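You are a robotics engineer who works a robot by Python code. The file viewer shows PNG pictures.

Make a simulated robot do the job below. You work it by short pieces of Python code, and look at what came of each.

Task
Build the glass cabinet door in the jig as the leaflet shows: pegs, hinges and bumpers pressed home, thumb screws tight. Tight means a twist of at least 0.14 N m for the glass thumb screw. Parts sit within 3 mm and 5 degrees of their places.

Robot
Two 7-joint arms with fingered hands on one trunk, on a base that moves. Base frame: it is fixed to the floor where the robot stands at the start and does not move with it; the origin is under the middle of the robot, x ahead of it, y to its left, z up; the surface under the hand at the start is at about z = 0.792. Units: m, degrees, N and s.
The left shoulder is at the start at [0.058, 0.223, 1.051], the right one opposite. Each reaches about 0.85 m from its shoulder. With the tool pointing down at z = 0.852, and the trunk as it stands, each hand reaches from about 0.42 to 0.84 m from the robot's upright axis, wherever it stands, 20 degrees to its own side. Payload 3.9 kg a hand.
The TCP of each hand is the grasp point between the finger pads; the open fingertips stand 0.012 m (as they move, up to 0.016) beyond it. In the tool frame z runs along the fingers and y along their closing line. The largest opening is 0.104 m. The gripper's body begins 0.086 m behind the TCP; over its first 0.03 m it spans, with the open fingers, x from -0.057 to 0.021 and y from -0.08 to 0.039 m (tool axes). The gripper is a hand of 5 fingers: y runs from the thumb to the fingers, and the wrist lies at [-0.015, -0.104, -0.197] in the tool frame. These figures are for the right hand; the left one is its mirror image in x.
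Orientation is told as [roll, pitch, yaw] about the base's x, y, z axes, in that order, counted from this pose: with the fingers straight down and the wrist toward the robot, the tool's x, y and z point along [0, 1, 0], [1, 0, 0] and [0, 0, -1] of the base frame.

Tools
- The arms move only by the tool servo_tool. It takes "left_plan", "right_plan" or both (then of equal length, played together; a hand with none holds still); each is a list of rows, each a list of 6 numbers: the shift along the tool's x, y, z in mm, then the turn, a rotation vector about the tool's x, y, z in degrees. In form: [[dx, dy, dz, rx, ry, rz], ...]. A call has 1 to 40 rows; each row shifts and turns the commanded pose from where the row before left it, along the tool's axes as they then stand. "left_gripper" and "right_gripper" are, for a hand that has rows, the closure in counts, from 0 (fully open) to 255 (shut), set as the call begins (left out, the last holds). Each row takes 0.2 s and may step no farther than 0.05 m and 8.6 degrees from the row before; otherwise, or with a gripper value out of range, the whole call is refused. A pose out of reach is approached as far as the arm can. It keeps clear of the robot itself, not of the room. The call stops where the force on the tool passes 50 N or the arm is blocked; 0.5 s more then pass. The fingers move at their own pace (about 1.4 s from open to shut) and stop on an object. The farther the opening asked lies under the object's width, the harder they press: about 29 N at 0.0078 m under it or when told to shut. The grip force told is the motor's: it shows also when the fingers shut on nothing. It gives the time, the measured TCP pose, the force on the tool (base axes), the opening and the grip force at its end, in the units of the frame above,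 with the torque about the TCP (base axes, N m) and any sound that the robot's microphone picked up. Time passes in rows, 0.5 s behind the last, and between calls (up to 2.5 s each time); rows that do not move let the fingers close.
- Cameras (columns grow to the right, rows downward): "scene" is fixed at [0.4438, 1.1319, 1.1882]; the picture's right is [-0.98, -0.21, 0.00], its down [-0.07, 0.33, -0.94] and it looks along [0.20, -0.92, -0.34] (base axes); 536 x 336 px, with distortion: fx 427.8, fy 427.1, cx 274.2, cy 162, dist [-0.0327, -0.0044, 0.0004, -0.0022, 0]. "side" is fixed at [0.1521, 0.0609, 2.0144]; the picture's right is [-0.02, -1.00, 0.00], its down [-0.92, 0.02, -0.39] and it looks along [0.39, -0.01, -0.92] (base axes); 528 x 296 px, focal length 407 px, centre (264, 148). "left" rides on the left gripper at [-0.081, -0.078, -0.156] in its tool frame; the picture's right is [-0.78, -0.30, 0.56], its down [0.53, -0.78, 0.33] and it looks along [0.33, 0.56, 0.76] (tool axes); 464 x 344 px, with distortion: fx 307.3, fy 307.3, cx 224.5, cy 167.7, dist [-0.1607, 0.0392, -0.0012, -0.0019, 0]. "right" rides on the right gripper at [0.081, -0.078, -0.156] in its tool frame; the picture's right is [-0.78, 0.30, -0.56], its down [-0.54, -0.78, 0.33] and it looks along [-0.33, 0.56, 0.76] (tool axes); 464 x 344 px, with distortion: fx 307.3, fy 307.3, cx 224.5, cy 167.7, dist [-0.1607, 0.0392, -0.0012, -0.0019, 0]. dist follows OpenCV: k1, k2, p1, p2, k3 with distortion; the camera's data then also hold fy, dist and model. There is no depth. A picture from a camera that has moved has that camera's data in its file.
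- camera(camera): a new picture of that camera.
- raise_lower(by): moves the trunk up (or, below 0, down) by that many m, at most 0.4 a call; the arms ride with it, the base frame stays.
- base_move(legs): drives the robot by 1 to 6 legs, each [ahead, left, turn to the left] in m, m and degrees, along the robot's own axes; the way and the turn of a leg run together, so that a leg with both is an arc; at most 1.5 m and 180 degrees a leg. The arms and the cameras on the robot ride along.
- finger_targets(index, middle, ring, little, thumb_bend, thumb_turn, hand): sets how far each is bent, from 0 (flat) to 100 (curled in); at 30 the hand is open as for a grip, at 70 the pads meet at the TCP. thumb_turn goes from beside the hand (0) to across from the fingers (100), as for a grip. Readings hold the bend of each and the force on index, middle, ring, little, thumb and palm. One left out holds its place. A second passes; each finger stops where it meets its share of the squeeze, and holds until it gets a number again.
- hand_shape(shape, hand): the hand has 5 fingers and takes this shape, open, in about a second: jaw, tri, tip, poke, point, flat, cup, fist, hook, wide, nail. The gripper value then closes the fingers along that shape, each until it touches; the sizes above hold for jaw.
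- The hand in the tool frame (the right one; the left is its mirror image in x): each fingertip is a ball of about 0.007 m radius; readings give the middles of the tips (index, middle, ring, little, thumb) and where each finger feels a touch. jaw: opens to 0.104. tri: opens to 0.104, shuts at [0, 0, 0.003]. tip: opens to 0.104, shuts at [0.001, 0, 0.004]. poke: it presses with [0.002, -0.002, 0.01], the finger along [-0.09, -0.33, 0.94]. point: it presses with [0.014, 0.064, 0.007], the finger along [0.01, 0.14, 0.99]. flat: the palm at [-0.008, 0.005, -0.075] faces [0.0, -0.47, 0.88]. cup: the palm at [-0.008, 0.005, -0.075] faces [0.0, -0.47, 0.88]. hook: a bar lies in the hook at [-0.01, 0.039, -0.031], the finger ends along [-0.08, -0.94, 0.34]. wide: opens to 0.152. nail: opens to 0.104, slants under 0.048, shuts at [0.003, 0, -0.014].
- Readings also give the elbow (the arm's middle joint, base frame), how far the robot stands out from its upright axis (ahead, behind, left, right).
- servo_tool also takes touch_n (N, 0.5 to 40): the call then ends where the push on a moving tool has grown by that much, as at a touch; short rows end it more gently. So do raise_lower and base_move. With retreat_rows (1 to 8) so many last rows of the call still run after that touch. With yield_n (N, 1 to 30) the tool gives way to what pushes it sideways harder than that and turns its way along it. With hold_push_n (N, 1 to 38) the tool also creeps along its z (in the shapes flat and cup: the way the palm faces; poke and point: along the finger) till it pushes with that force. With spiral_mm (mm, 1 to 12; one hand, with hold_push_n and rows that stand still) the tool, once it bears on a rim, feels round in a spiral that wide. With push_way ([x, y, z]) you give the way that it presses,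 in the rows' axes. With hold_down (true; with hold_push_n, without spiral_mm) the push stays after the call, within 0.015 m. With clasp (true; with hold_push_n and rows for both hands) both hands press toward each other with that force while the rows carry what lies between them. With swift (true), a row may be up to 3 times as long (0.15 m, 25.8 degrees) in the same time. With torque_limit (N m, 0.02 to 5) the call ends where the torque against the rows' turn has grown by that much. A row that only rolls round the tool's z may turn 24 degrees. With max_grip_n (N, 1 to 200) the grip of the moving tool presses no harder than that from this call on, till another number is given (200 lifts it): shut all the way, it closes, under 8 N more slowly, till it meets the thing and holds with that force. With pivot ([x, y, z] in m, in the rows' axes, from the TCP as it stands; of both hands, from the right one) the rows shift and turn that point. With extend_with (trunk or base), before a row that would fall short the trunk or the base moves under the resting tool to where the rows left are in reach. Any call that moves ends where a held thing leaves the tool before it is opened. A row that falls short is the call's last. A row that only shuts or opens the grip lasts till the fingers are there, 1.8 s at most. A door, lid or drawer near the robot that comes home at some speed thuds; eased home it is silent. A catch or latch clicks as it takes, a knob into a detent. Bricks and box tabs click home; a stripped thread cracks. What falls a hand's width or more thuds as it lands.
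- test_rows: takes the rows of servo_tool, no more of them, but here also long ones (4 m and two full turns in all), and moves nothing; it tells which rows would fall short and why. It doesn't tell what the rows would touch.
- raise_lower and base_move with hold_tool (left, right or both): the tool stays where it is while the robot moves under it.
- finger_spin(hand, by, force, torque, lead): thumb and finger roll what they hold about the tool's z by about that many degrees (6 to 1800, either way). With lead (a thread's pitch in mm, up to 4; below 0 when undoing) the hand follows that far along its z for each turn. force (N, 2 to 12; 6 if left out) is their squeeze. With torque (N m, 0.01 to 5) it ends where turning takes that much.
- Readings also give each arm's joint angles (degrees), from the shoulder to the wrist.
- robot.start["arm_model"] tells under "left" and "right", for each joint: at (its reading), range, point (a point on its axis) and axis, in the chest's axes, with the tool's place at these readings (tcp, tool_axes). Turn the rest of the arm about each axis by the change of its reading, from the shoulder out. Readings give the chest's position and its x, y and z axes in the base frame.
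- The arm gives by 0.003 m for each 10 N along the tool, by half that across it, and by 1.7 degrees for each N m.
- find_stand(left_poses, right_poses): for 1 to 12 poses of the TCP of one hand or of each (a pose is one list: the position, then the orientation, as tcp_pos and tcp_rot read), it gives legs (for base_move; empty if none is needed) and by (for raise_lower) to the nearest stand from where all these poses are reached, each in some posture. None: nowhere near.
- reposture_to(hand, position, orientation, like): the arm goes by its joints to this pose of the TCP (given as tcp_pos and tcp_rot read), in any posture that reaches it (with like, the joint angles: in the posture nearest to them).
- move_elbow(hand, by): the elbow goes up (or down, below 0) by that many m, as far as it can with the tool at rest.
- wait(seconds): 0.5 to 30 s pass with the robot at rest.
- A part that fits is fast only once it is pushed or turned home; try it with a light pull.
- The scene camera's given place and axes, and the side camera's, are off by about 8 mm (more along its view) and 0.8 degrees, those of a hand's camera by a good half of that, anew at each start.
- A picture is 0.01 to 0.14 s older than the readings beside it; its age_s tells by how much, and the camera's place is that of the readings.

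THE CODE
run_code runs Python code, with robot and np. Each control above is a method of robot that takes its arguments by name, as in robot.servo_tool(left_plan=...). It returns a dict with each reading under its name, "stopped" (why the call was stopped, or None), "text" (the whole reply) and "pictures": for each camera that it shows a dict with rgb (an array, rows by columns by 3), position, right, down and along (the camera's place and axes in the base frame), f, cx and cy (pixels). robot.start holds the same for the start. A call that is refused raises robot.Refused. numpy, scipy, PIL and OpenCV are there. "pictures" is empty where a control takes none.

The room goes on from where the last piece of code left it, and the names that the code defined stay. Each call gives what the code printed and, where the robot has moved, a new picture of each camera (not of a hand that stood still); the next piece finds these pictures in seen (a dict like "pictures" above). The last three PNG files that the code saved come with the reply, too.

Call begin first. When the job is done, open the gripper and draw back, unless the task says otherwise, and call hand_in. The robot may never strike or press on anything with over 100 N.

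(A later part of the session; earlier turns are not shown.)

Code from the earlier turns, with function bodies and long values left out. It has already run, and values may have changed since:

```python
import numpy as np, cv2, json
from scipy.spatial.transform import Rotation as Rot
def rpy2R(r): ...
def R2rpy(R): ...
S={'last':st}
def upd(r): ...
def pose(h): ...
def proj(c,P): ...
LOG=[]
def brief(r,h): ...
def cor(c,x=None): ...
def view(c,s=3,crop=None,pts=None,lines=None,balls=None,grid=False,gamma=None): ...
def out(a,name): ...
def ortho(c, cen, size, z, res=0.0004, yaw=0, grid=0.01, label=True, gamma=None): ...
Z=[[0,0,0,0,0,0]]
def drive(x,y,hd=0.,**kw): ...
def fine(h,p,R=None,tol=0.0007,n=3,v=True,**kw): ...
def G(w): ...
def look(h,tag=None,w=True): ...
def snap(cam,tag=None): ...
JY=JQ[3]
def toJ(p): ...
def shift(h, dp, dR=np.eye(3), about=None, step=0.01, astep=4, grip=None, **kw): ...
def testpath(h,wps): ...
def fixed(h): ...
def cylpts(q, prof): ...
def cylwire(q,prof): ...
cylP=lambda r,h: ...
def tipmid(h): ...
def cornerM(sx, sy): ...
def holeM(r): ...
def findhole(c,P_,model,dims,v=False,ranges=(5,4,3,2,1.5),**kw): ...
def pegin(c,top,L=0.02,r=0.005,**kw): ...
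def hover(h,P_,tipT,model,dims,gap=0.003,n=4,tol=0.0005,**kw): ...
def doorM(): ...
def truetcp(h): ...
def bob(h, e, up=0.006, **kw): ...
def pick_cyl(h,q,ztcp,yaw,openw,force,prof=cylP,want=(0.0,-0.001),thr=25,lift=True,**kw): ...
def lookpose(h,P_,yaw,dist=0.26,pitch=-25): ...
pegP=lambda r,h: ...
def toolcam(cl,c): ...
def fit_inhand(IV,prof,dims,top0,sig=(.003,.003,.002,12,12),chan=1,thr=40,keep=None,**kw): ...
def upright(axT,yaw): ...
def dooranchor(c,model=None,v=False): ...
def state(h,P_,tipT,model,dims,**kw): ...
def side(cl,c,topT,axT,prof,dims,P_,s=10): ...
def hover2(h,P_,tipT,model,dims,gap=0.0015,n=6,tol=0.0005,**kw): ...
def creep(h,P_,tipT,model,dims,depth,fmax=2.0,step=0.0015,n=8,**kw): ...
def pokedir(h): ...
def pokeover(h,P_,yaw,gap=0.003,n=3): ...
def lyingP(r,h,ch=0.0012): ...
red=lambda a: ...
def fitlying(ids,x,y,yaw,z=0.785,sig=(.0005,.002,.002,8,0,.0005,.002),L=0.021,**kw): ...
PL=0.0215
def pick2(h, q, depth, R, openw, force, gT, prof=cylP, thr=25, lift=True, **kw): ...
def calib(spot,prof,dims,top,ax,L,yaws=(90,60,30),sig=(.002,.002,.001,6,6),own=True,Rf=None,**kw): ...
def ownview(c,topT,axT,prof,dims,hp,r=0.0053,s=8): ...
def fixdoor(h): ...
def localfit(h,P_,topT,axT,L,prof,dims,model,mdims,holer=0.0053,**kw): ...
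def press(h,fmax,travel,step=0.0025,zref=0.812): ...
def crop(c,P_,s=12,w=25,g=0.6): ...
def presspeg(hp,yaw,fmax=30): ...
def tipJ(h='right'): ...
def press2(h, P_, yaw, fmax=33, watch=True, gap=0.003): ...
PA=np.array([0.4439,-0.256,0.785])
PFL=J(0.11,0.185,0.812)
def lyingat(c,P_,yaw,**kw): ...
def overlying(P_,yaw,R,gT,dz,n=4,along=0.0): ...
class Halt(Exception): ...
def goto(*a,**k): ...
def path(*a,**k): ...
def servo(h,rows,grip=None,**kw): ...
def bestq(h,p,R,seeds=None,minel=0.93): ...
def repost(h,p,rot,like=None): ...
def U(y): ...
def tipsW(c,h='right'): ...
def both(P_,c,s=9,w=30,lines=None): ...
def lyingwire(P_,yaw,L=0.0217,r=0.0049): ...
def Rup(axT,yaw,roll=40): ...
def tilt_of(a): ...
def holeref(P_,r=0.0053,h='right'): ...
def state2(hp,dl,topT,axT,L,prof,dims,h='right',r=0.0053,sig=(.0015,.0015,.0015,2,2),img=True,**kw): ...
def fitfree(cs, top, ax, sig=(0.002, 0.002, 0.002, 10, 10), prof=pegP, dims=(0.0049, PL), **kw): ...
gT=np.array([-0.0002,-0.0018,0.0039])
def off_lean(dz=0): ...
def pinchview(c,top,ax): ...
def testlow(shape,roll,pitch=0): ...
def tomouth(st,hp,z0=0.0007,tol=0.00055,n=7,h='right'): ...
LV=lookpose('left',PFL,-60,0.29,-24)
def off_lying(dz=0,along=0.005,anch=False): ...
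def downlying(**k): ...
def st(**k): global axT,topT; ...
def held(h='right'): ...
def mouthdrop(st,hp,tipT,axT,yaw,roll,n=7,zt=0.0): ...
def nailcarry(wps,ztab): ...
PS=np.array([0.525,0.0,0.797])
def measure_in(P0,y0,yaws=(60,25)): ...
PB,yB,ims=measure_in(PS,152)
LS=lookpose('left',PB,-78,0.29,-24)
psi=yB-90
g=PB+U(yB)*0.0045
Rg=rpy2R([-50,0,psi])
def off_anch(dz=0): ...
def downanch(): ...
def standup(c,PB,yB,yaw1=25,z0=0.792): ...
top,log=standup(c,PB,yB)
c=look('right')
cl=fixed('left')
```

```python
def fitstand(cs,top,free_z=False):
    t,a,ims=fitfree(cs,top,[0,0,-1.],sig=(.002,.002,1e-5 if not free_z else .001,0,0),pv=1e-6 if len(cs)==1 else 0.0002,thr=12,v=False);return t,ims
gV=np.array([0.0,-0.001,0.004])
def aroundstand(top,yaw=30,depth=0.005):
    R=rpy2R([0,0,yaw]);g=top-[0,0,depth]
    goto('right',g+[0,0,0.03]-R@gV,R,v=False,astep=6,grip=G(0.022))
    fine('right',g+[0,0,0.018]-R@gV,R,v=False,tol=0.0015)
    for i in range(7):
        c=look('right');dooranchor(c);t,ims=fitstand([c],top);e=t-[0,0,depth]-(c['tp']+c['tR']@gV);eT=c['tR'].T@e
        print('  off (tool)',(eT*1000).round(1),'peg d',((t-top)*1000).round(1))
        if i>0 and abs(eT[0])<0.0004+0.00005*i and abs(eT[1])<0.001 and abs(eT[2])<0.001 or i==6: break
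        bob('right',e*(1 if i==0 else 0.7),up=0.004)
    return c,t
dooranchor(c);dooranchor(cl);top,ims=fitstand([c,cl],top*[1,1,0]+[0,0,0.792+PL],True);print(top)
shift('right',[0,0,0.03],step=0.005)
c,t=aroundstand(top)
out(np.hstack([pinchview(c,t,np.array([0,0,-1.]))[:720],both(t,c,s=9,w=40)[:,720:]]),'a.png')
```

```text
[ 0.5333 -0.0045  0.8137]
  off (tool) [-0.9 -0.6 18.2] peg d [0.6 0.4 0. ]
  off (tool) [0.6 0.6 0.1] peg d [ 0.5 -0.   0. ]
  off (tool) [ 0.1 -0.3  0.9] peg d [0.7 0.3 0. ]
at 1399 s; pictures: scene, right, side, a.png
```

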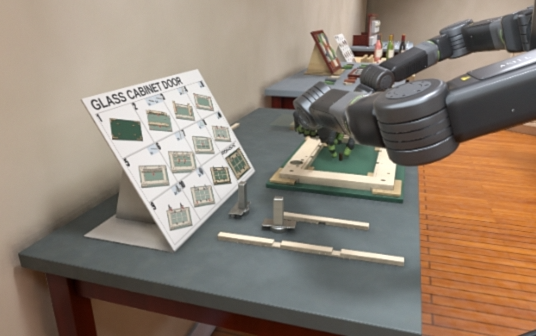

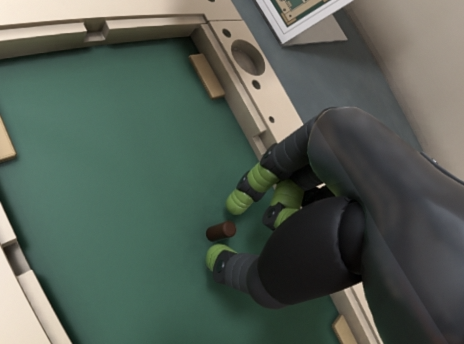

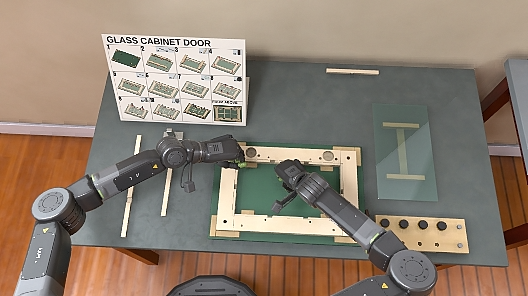

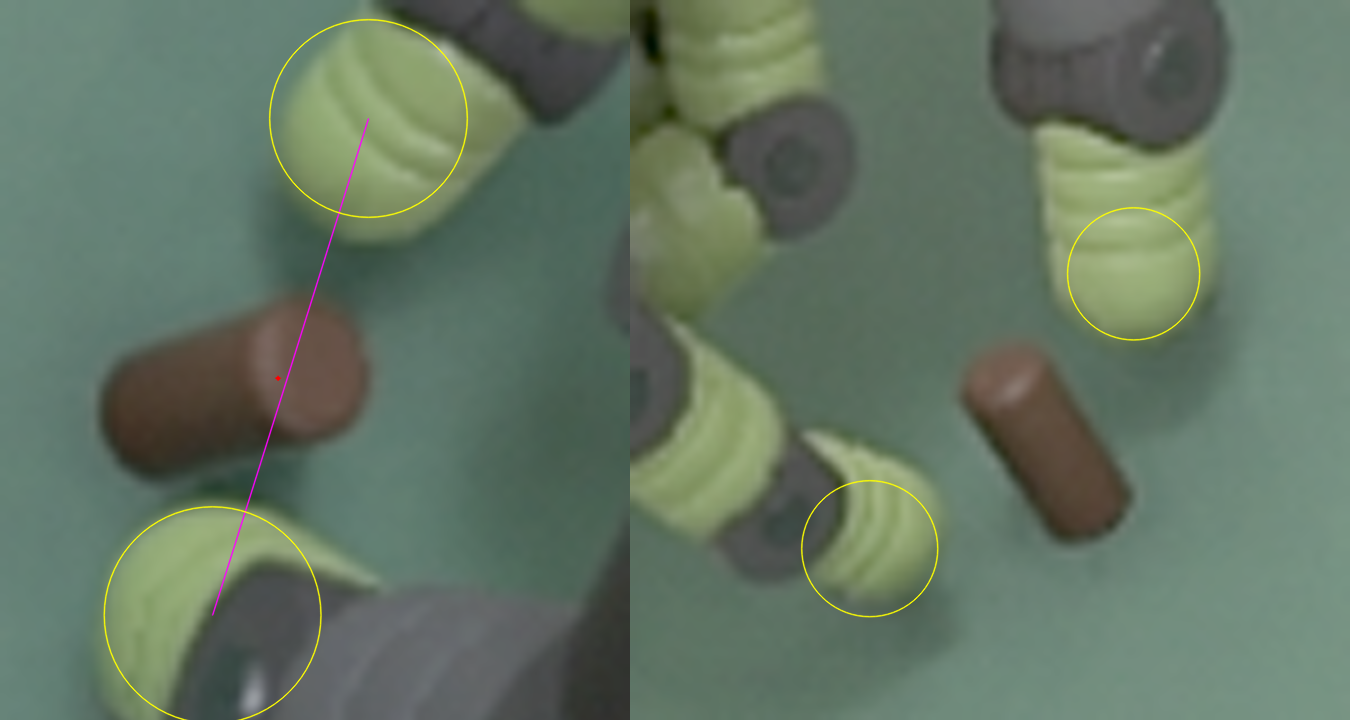

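```python
def settle_stand(top,depth=0.0058,n=7):
    for i in range(n):
        c=look('right');dooranchor(c);t,ims=fitstand([c],top);e=t-[0,0,depth]-(c['tp']+c['tR']@gV);eT=c['tR'].T@e
        print('  off (tool)',(eT*1000).round(1))
        if abs(eT[0])<0.00035+0.00005*i and abs(eT[1])<0.001 and abs(eT[2])<0.0007 or i==n-1: break
        bob('right',e*[0.7,0.7,1],up=0.004)
    return c,t
c,t=settle_stand(top)
r=servo('right',Z*7,255,max_grip_n=6);brief(r,'right');print(r['right_fingertips'][0],r['right_fingertips'][4],r.get('right_touch'))
r=shift('right',[0,0,0.008],step=0.002);print(r['right_finger forces'],r.get('right_touch'))
c=look('right');dooranchor(c);cl=fixed('left');dooranchor(cl)
top,ax,ims=fitfree([c,cl],t+[0,0,0.008],[0,0,-1.],sig=(.002,.002,.002,5,5),pv=1e-6,thr=14)
topT,axT=c['tR'].T@(top-c['tp']),c['tR'].T@ax;print(topT,axT)
out(np.hstack(ims),'a.png')
```

```text
off (tool) [ 0.1 -0.3  1.8]
  off (tool) [-0.5  0.4 -0.7]
  off (tool) [-0.  -0.3 -0.4]
right pos [0.5367, -0.0045, 0.8113] rot [-0.1, -0.1, 30.0] F [-0.8, -0.3, 0.2] T [-0.03, -0.01, 0.02] w 0.006 gf 5.9 ff [5.5, 0.0, 0.1, 0.0, 5.2, 0.0] stopped None {}
[0.0025, 0.0077, 0.0038] [0.0001, -0.0121, 0.0035] [[0.0018, 0.0037, 0.0037], None, None, None, [0.0019, -0.0054, 0.0026]]
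[5.4, 0.0, 0.1, 0.0, 5.3, 0.1] [[0.0015, 0.0044, 0.0043], None, None, None, [0.0021, -0.0056, 0.0021]]
cyl [-0.0012  0.0002  0.0014 -0.7678  1.749   0.0049  0.0215] [39, 30]
[ 0.0012 -0.002  -0.0029] [ 0.0051 -0.0355  0.9994]
at 1407 s; pictures: scene, right, side, a.png
```

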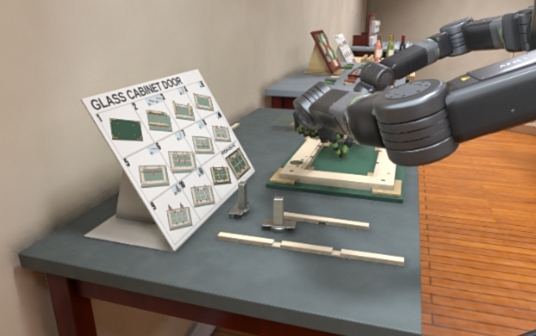

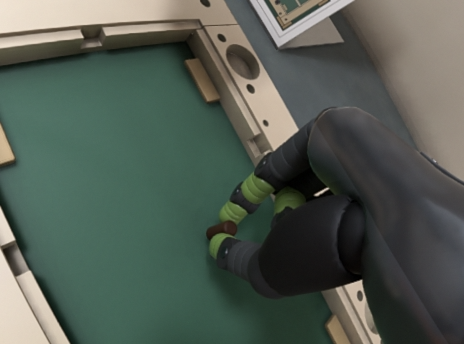

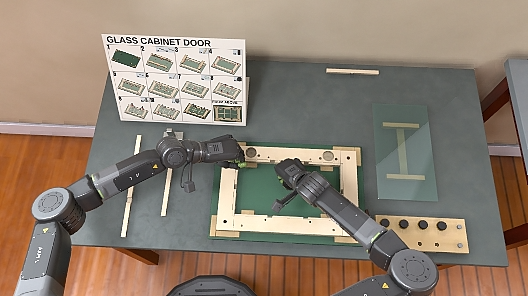

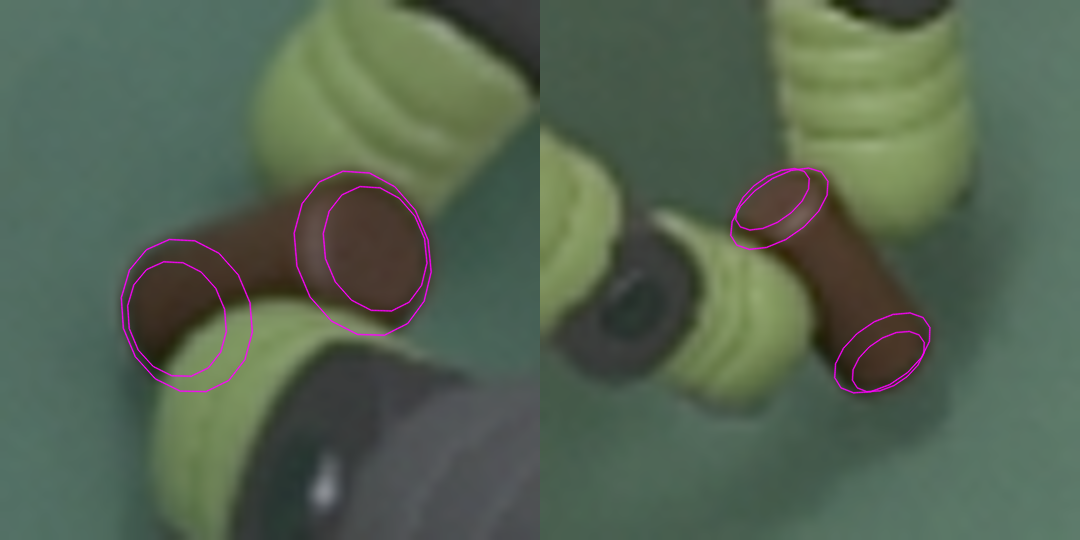

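```python
def insertpeg(hp,yaw,st,n=8):
    for i in range(n):
        tip,tip0,im=st();d=tip-hp
        if not held(): raise Halt('lost')
        if d[2]<-0.0022: return True,im
        if np.linalg.norm(d[:2])<0.00065+0.00004*i and d[2]<0.002 and S['last']['right_mean force'][2]<0.7:
            r=shift('right',[0,0,-0.0042-d[2]],step=0.0009,touch_n=1.5);print('   down:',r['stopped'] and 'touch',r['right_force']);continue
        e=hp+[0,0,0.0012]-tip;bob('right',np.r_[e[:2]*(1 if i==0 else 0.65),e[2]],up=0.004)
    return False,im
tipT=topT+axT*PL;Rr=upright(axT,15)
path('left',[(LS[0]+[0.02,0.08,0.04],LS[1]),(LV[0]+[-0.02,0.0,0.03],LV[1]),LV],v=False)
cl=fixdoor('left')
path('right',[(pose('right')[0]+[0,0,0.03],pose('right')[1]),(PFL+[0,-0.022,0.014]-Rr@tipT,Rr)],step=0.02,v=False)
hp,dl=holeref(PFL)
c=look('right');dooranchor(c);cl=fixed('left');dooranchor(cl);cl['position']=cl['position']+dl
top,ax,ims=fitfree([c,cl],c['tp']+c['tR']@topT,c['tR']@axT,sig=(.002,.002,.002,3,3),pv=1e-6,thr=20)
topT,axT=c['tR'].T@(top-c['tp']),c['tR'].T@ax;print(topT,axT,S['last']['right_finger forces'])
tip=top+ax*PL;p,R=pose('right');shift('right',hp+[0,0,0.007]-tip,dR=upright(axT,15)@R.T,about=tip,step=0.006)
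ok,im=insertpeg(hp,15,st);print(ok,S['last']['right_finger forces'])
out(im,'a.png')
```

```text
hole [109.5 184.9 812. ] other-cam shift [-0.2  0.   0. ]
cyl [ 0.0009 -0.0003 -0.0008 -0.2688  0.9247  0.0049  0.0215] [40, 38]
[ 0.0006 -0.0012 -0.002 ] [ 0.0048 -0.0523  0.9986] [5.3, 0.1, 0.0, 0.0, 5.3, 0.1]
  tip-hole [-1.2  0.3  6.3] (own [-1.3  0.3  6.2] ) tilt [-0.1  0.2] F [0.0, -0.28, 0.29]
  tip-hole [ 0.1 -0.2  1.8] (own [ 0.  -0.8  2.1] ) tilt [ 0.5 -0.4] F [-0.43, 0.31, -0.01]
   down: None [-0.2, 0.1, -0.4]
  tip-hole [-0.2  0.3 -4.7] (own [ 0.1  0.1 -4.8] ) tilt [ 0.4 -0.5] F [-0.35, 0.18, -0.14]
True [5.1, 0.0, 0.0, 0.1, 5.3, 0.1]
at 1420 s; pictures: scene, right, left, side, a.png
```

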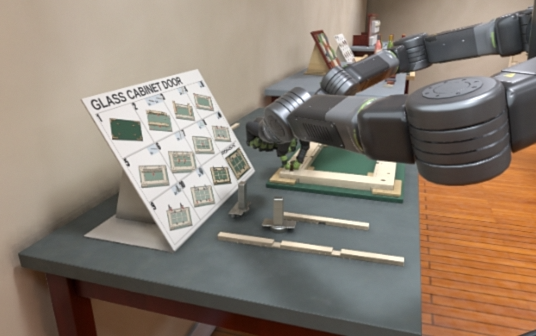

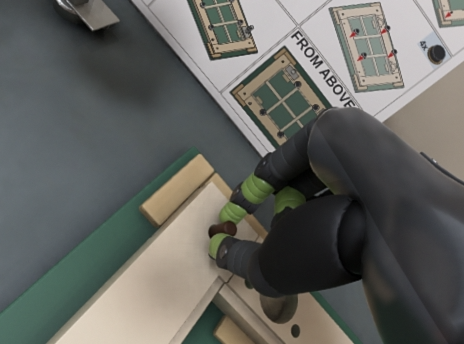

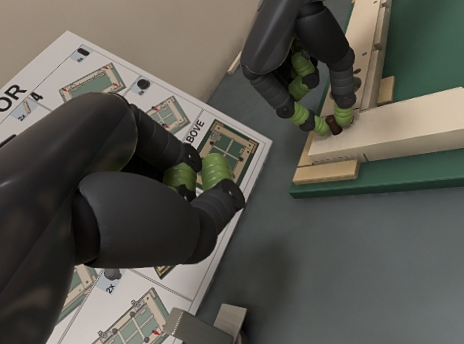

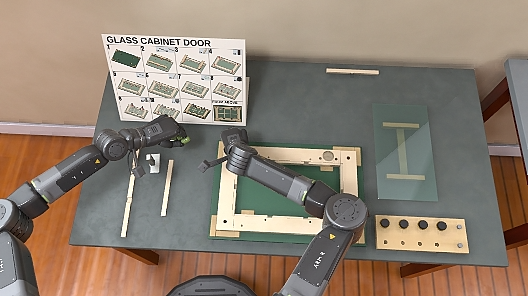

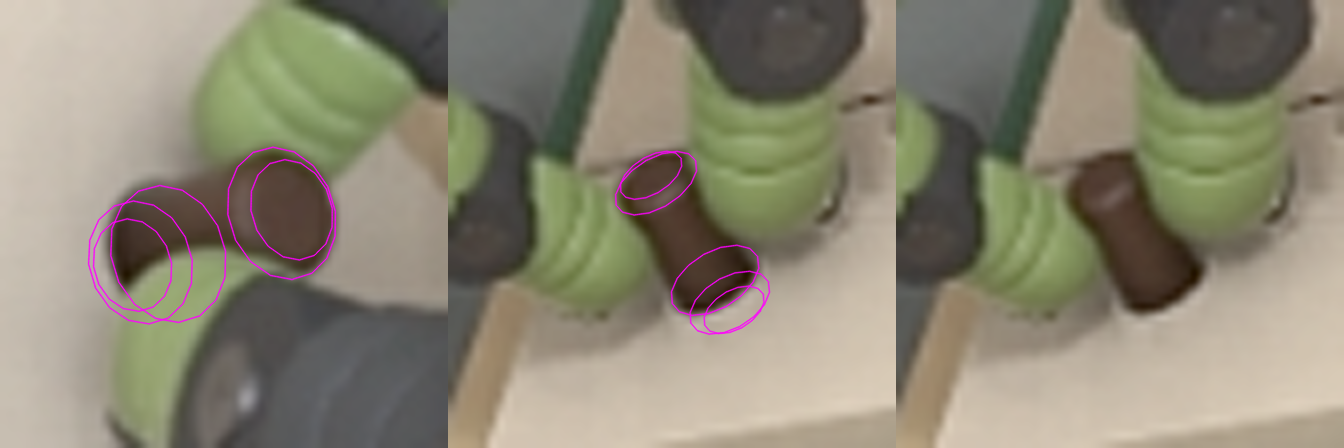

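```python
a=presspeg(hp,15)
c=look('right');dooranchor(c);cl=fixed('left');dooranchor(cl)
best=None
for hgt in(0.016,0.012,0.008,0.004):
    pass
out(np.hstack([view(cl,12,tuple(np.r_[proj(cor(cl),hp).astype(int)-25,proj(cor(cl),hp).astype(int)+25]),gamma=0.7,pts=[hp+[0,0,z] for z in(0,0.005,0.01,0.015)]),crop(c,hp)]),'a.png')
```

```text
at 1427 s; pictures: scene, right, side, a.png
```

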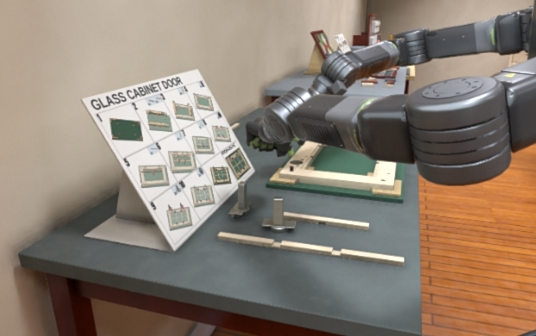

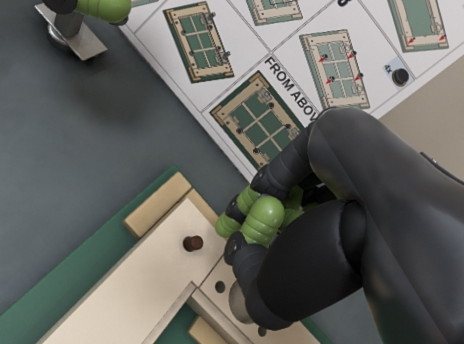

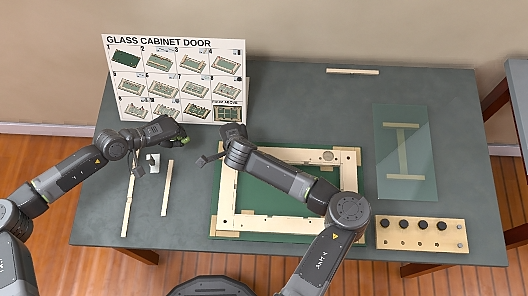

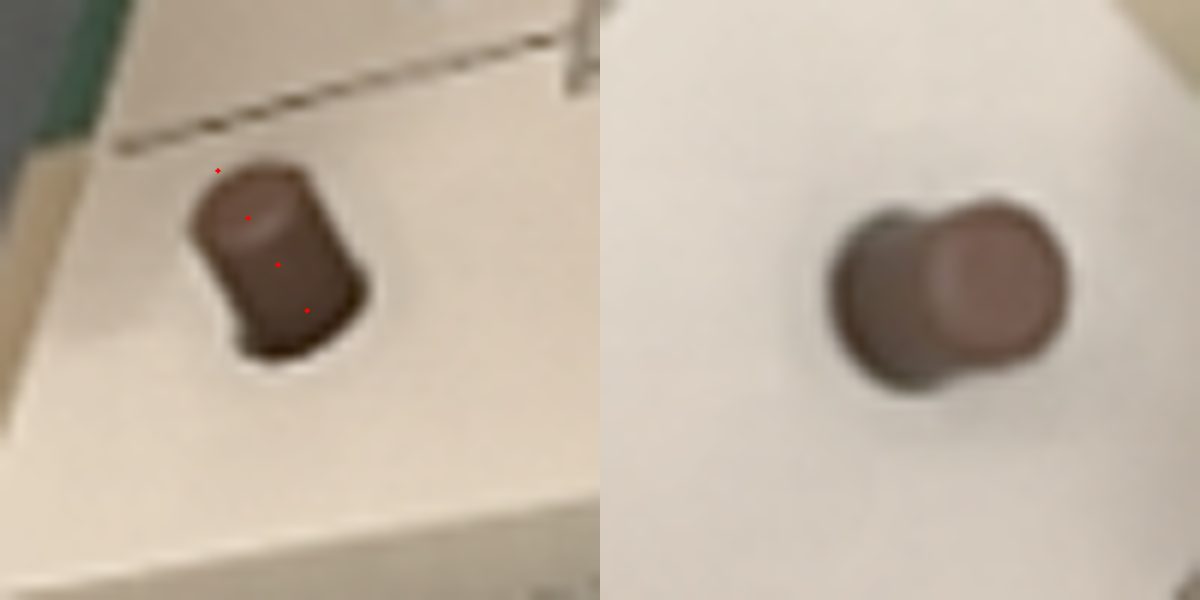

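```python
cl=fixdoor('left')
a=press2('right',hp+[0,0,0.0115],20)
out(a,'a.png')
```

```text
finger off [-0.6 -1.3  1. ]
  press 10.9mm/-0N 10.0mm/1N 8.4mm/1N 8.1mm/3N at [110.4 183.7] [0.04, 0.28, 3.33]
  contact off [-0.2 -0.7] [109.7 185.6 827.5]
  HEARD snap
  press 7.1mm/4N 5.7mm/8N 4.6mm/9N 4.0mm/12N 3.5mm/16N -0.2mm/13N{'heard': 'snap'} -1.0mm/14N -0.5mm/18N -0.8mm/22N -1.4mm/24N -2.3mm/28N -1.9mm/31N -1.1mm/36N at [109.3 191.7] [-6.77, 3.22, 35.89]
  end [107.  191.8 818.8] [-8.67, 2.69, 35.83]
{}
at 1462 s; pictures: scene, right, side, a.png
```

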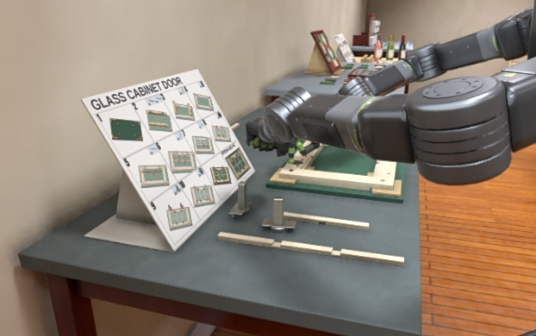

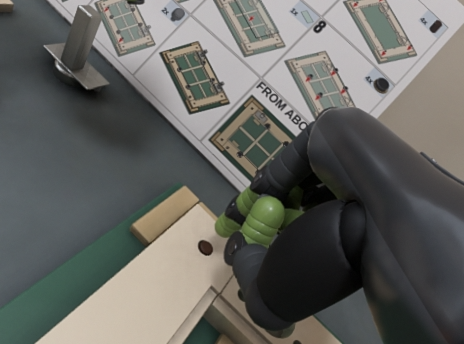

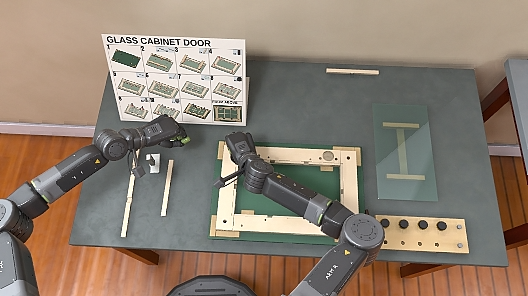

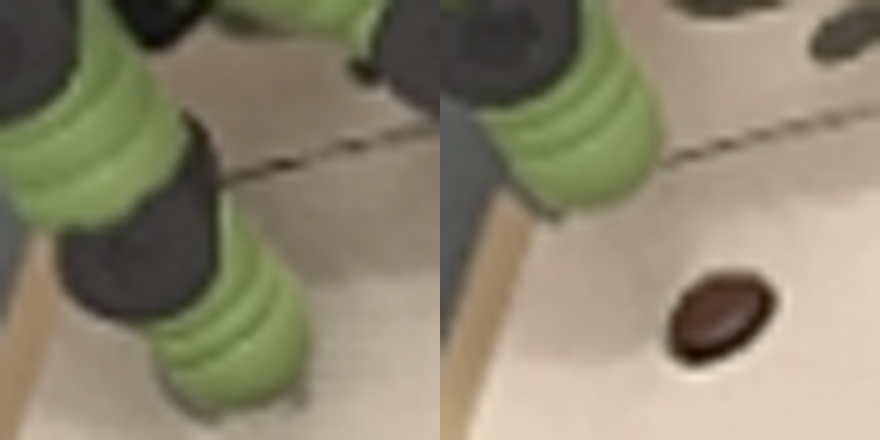

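```python
a0=crop(fixed('left'),hp+[0,0,0.002],s=10,w=22,g=0.8)
a=press2('right',hp+[0,0,0.002],20,fmax=30)
out(np.hstack([a0,a]),'a.png')
```

```text
finger off [-1.  -0.   0.2]
  press 1.9mm/-0N 1.5mm/1N 0.9mm/3N at [112.1 182.8] [-1.32, 0.12, 2.93]
  contact off [-1.6  1.6] [111.1 183.3 820.8]
  press 4.6mm/-0N 4.4mm/0N -0.1mm/2N -0.4mm/4N at [109.9 184.4] [1.07, -0.55, 4.33]
  contact off [-0.7  0.4] [110.2 184.5 820.4]
  press -0.8mm/5N -0.8mm/9N -0.8mm/14N -0.5mm/16N -1.2mm/20N -0.5mm/24N -1.3mm/26N -1.4mm/28N -0.5mm/33N at [109.6 189.1] [4.99, 2.7, 32.85]
  end [110.  188.9 819. ] [4.83, 2.42, 32.77]
{}
at 1497 s; pictures: scene, side, a.png
```

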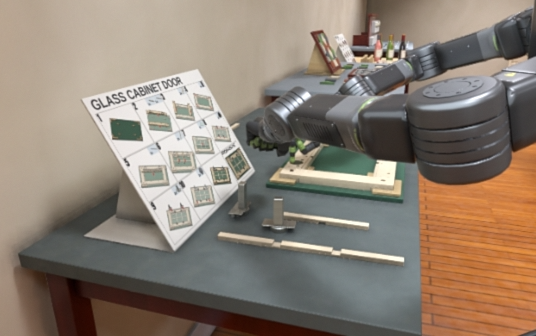

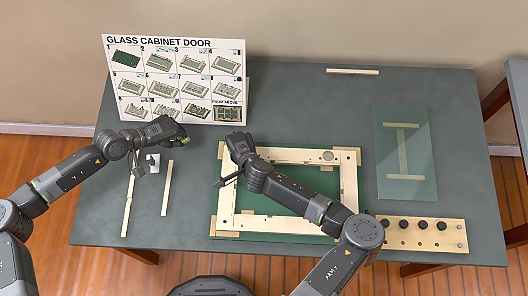

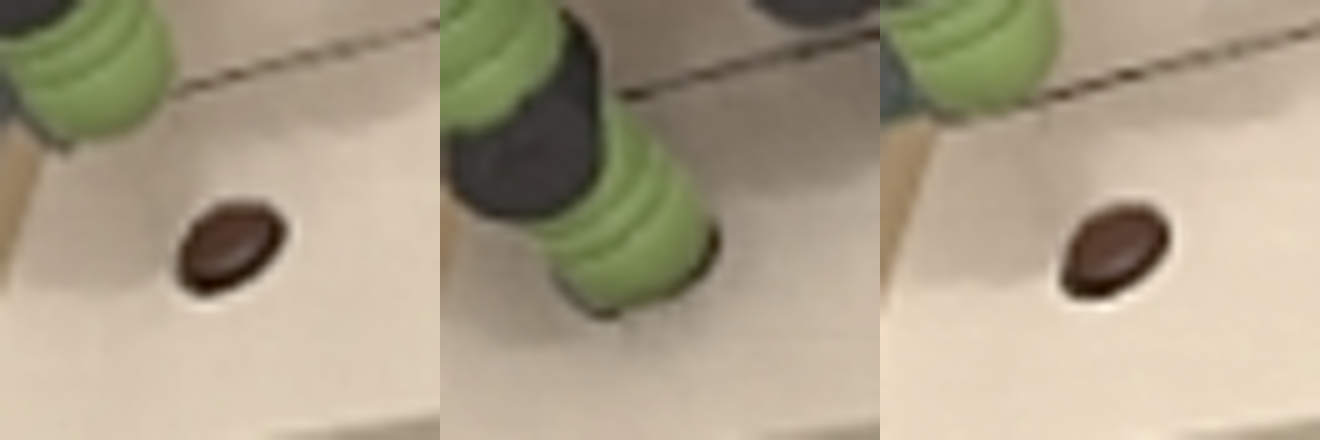

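```python
goto('left',LV[0]+[-0.04,0.05,0.07],LV[1],v=False);goto('left',[0.50,0.45,0.98],[0,-20,-50])
goto('right',[0.54,0.0,0.92],[0,0,25])
drive(0.05,0.10)
upd(robot.hand_shape(shape='fist',hand='right'))
ids=[]
for yw,pt in((10,0),(60,0)):
    p,R=lookpose('right',PA,yw,0.25,pt);p[2]=max(p[2],0.85);goto('right',p,R,v=False)
    c=look('right');dooranchor(c);ids.append(c['id'])
PA,yA,dm,ims=fitlying(ids,PA[0],PA[1],7,z=0.785);print(PA,yA,dm,toJ(PA),S['last']['right_joint angles'])
out(np.hstack(ims),'a.png');out(np.hstack([ortho(LOG[i],PA[:2],(0.16,0.16),0.792,res=0.00025,yaw=JY,gamma=0.7) for i in ids]),'b.png')
```

```text
left pos [0.4987, 0.4495, 0.9799] rot [0.1, -20.2, -50.0] F [0.5, 0.3, -1.2] T [0.04, -0.03, 0.01] w 0.0002 gf 0.1 ff [0.1, 0.0, 0.0, 0.1, 0.0, 0.1] stopped None {}
right pos [0.5395, 0.0011, 0.9221] rot [-0.3, -0.2, 25.0] F [0.3, 0.4, 0.3] T [-0.01, 0.02, 0.0] w 0.0 gf 0.0 ff [0.0, 0.0, 0.0, 0.1, 0.1, 0.0] stopped None {}
base [0.0501 0.1013 0.2   ] None {}
cyl [ 0.      0.0015 -0.0004 -0.3359  0.      0.005   0.0208] [50, 52]
[ 0.4433 -0.2546  0.785 ] 7.33593366370032 [0.005  0.0208] [-0.0581 -0.2415  0.785 ] [82.2, 77.0, -95.3, 79.9, 126.7, -57.3, -72.7]
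at 1514 s; pictures: scene, right, left, side, a.png, b.png
```

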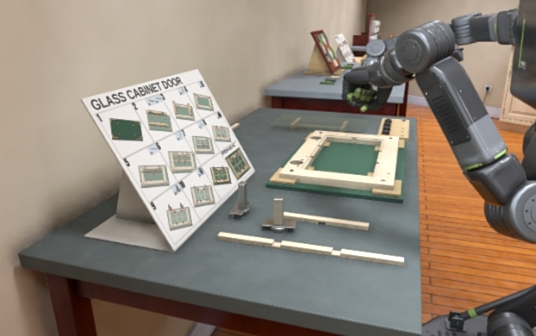

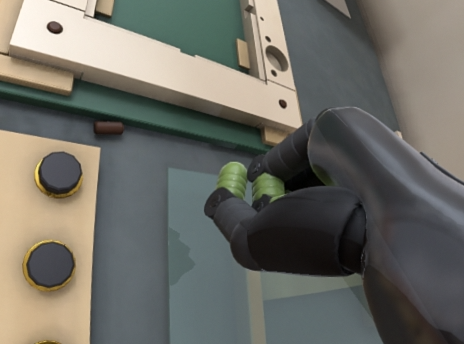

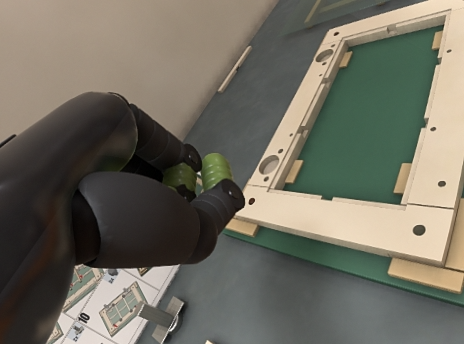

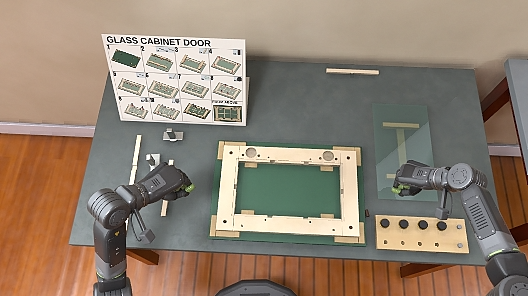

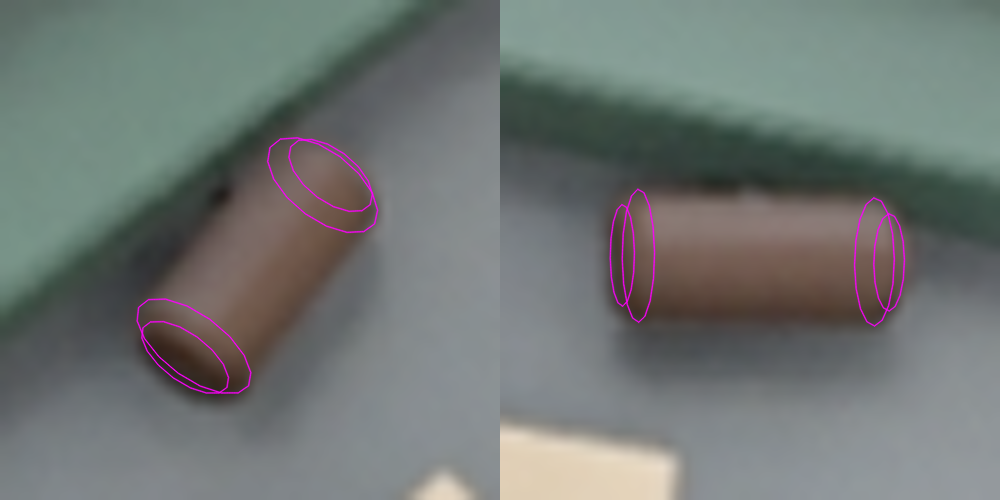

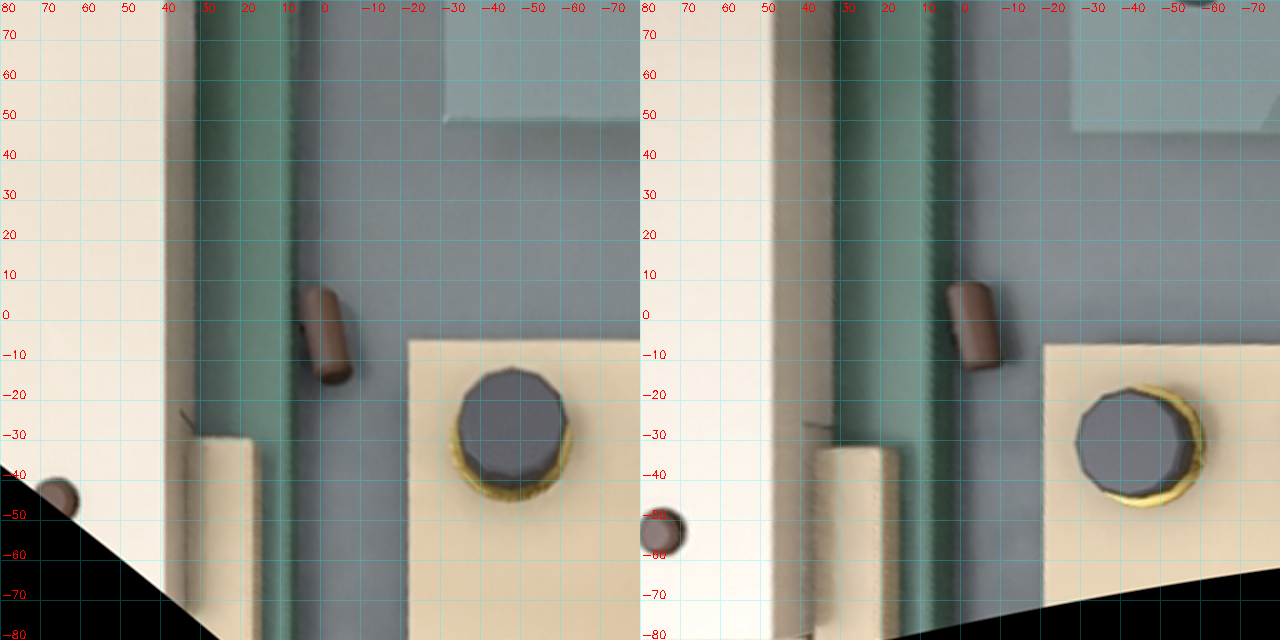

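```python
goto('right',[PA[0],PA[1],0.87],[5,-19,15],v=False)
upd(robot.hand_shape(shape='poke',hand='right'));servo('right',Z*3)
def toproll(P_,yaw,side,dist=0.008):
    v=U(yaw+90)*side   # the way to roll
    pokeover('right',P_-v*0.001+[0,0,0.0049],15,gap=0.002)
    for i in range(7):
        shift('right',[0,0,-0.0008],step=0.0004);r=upd(robot.wait(seconds=0.5))
        if r['right_finger forces'][0]>1.2: break
    c,tj=tipJ();print('  contact',tj,(toJ(P_)*1000).round(1),r['right_finger forces'],r.get('right_touch'))
    r=shift('right',v*dist,step=0.001);print(r['right_finger forces'],r['right_force'])
    shift('right',[0,0,0.006],step=0.002);shift('right',[0.015,-0.015,0.025],step=0.015)
    c=look('right');dooranchor(c)
    P1,y1,dm,ims=fitlying([c['id']],*(P_+v*dist/2)[:2],yaw,z=P_[2],sig=(1e-6,.003,.003,6,0,0,0),L=0.0213,pv=1e-6,v=False);print(P1,y1,toJ(P1)*1000)
    return P1,y1,np.hstack([ims[0],ortho(c,P1[:2],(0.1,0.1),0.788,res=0.0002,yaw=JY,gamma=0.7)[:500]])
P1,y1,im=toproll(PA,yA,-1);out(im,'a.png')
```

```text
finger off [-0.1  0.3  1.2]
  contact [ -57.1 -241.4  796. ] [ -58.1 -241.5  785. ] [5.6, 0.1, 0.0, 0.0, 0.0, 0.0] [[0.0013, 0.003, 0.0105], None, None, None, None]
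[4.9, 0.1, 0.0, 0.0, 0.0, 0.0] [0.3, -1.3, 4.2]
[ 0.4445 -0.2597  0.785 ] 7.686966791458043 [ -56.5145 -246.5013  784.9803]
at 1534 s; pictures: scene, right, side, a.png
```

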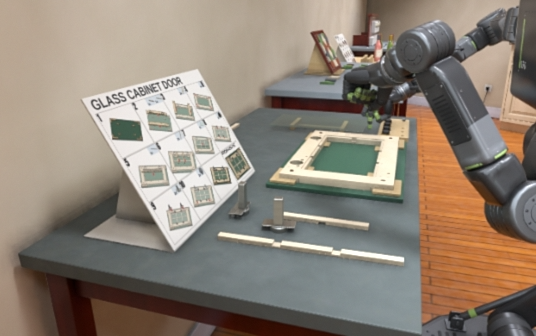

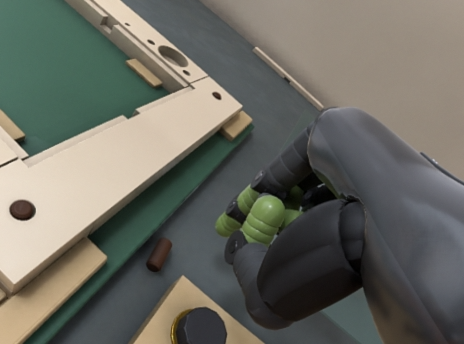

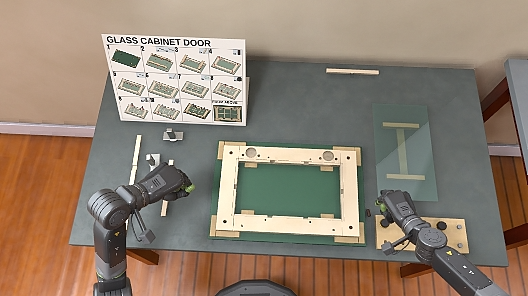

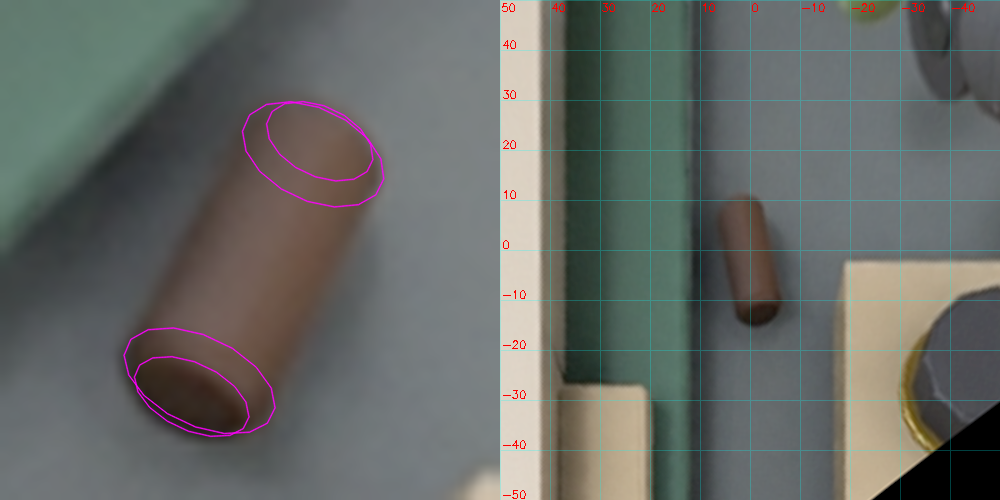

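```python
PA,yA=P1,y1
goto('right',[PA[0],PA[1],0.85],[-6,0,2],v=False)
upd(robot.hand_shape(shape='nail',hand='right'));r=servo('right',Z*7,G(0.031));print(r['right_fingertips'])
R=rpy2R([-6,0,1.5]);NT2=(np.array(r['right_fingertips'][0])+r['right_fingertips'][4])/2+[-0.0005,0,0]
fine('right',PA+[0,0,0.022]-R@NT2,R,tol=0.0015,touch_n=2)
def overA(dz,n=4):
    for i in range(n+1):
        c=look('right');dooranchor(c);e=PA+[0,0,dz]-(c['tp']+c['tR']@NT2);print('  off',(e*1000).round(1),S['last']['right_finger forces'])
        if (i>0 and np.abs(e[:2]).max()<0.0008 and abs(e[2])<0.0012) or i==n: return c
        r=bob('right',e*(1 if i==0 else 0.7),up=0.004,touch_n=1.5)
        if r['stopped']: print('STOPPED',r['stopped'],r.get('right_touch'));return look('right')
c=overA(0.014,2)
out(view(c,6,(160,140,330,330),gamma=0.6,balls=[(x,0.007) for x in tipsW(c)],lines=lyingwire(PA,yA)),'a.png')
```

```text
[[0.0026, 0.0227, -0.014], [-0.0087, -0.0036, -0.0469], [-0.025, -0.0074, -0.0556], [-0.036, -0.0082, -0.062], [0.0024, -0.0238, -0.0153]]
right pos [0.4441, -0.2601, 0.794] rot [-6.0, 0.2, 1.4] F [0.1, -0.6, 0.9] T [-0.02, -0.01, -0.02] w 0.0311 gf 0.1 ff [0.0, 0.0, 0.0, 0.1, 0.0, 0.0] stopped None {}
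  off [ 0.9 -3.  -9.6] [0.0, 0.0, 0.0, 0.0, 0.0, 0.1]
  off [-0.5 -1.  -0.2] [0.0, 0.0, 0.1, 0.0, 0.1, 0.0]
  off [ 1.8 -0.2  1.1] [0.0, 0.1, 0.0, 0.0, 0.1, 0.0]
at 1549 s; pictures: scene, right, side, a.png
```

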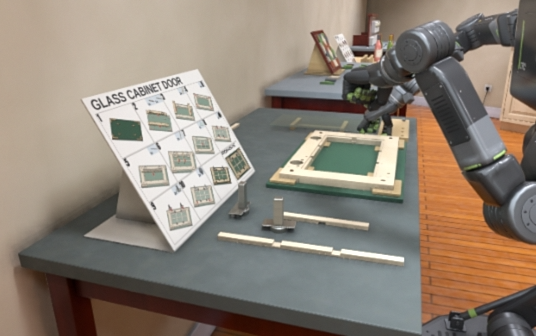

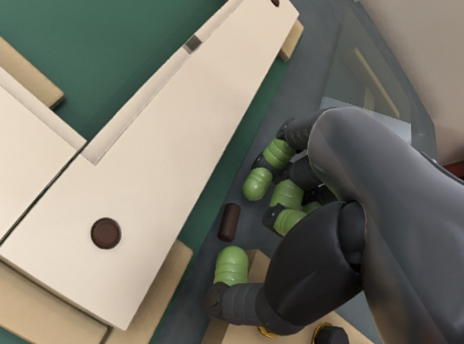

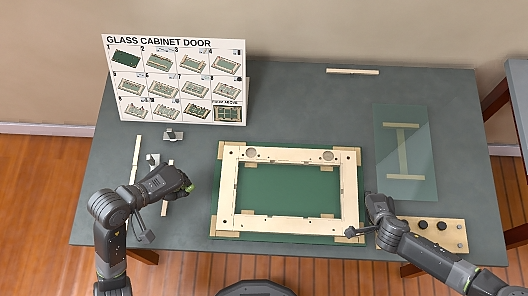

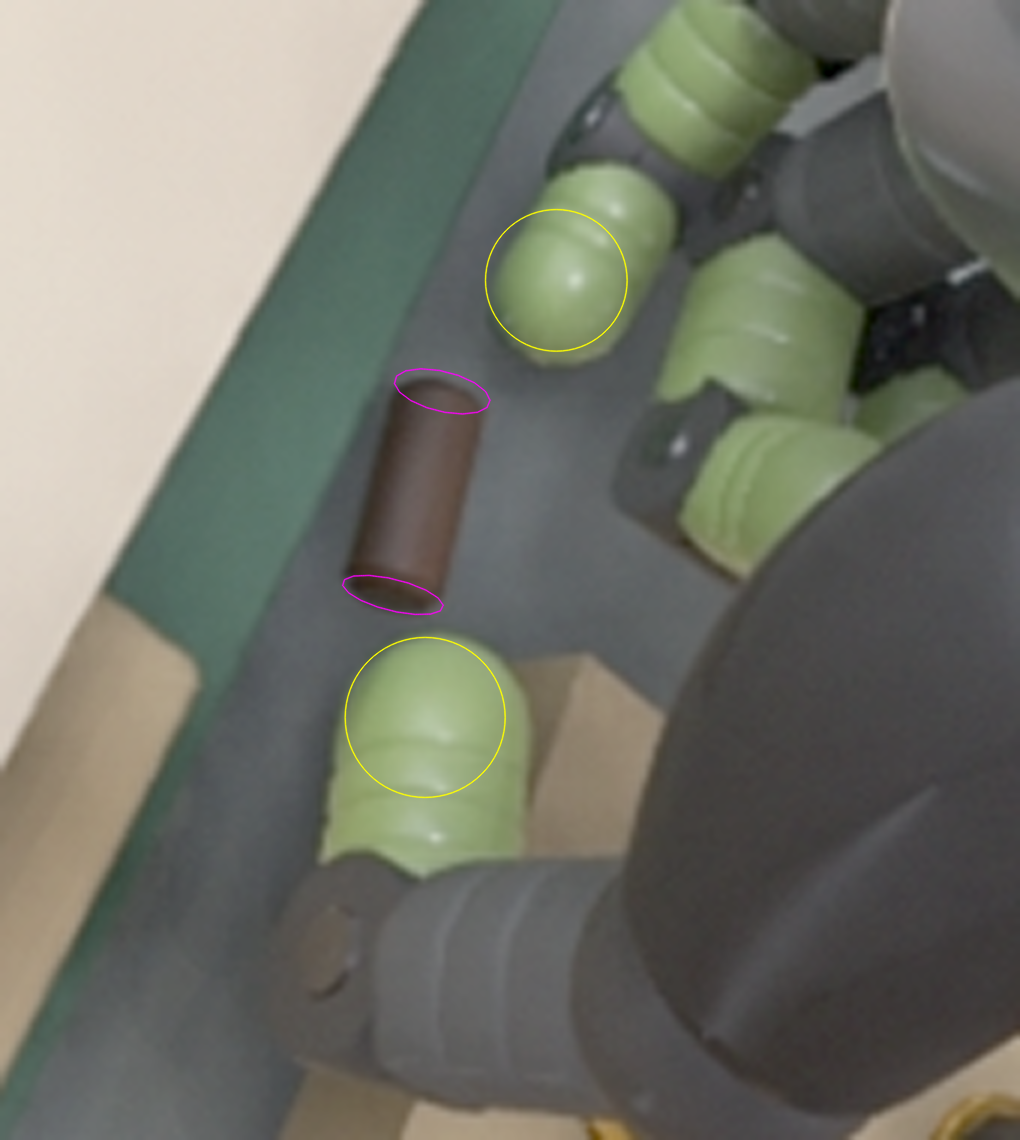

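```python
r=bob('right',[0.0012,0,-0.007],up=0.002,touch_n=1.5);print(r['stopped'])
for i in range(6):
    c=look('right');dooranchor(c);e=PA-(c['tp']+c['tR']@NT2);L=S['last'];print((e*1000).round(1),L['right_mean force'],L['right_finger forces'],L.get('right_touch'))
    if L['right_mean force'][2]>1.0 or max(L['right_finger forces'])>0.6: break
    shift('right',[0,0,-0.001],step=0.0005)
out(view(c,6,(160,140,330,330),gamma=0.6,balls=[(x,0.007) for x in tipsW(c)],lines=lyingwire(PA,yA)),'a.png')
```

```text
None
[ 1.1  0.3 -6.2] [0.43, 0.08, -0.02] [0.0, 0.1, 0.0, 0.1, 0.0, 0.0] None
[ 1.1  0.9 -5.6] [0.07, -0.17, 0.38] [0.0, 0.0, 0.0, 0.1, 0.0, 0.1] None
[-0.4  0.9 -4.2] [-0.1, -0.34, -0.64] [0.0, 0.0, 0.0, 0.0, 0.0, 0.1] None
[-0.5  1.5 -4.5] [0.34, 0.05, -0.33] [0.1, 0.0, 0.1, 0.0, 0.3, 0.0] None
[-0.7  1.1 -3.2] [0.53, -0.46, 2.06] [2.2, 0.0, 0.0, 0.0, 0.1, 0.0] [[0.0058, 0.0189, -0.0074], None, None, None, None]
at 1556 s; pictures: scene, right, side, a.png
```

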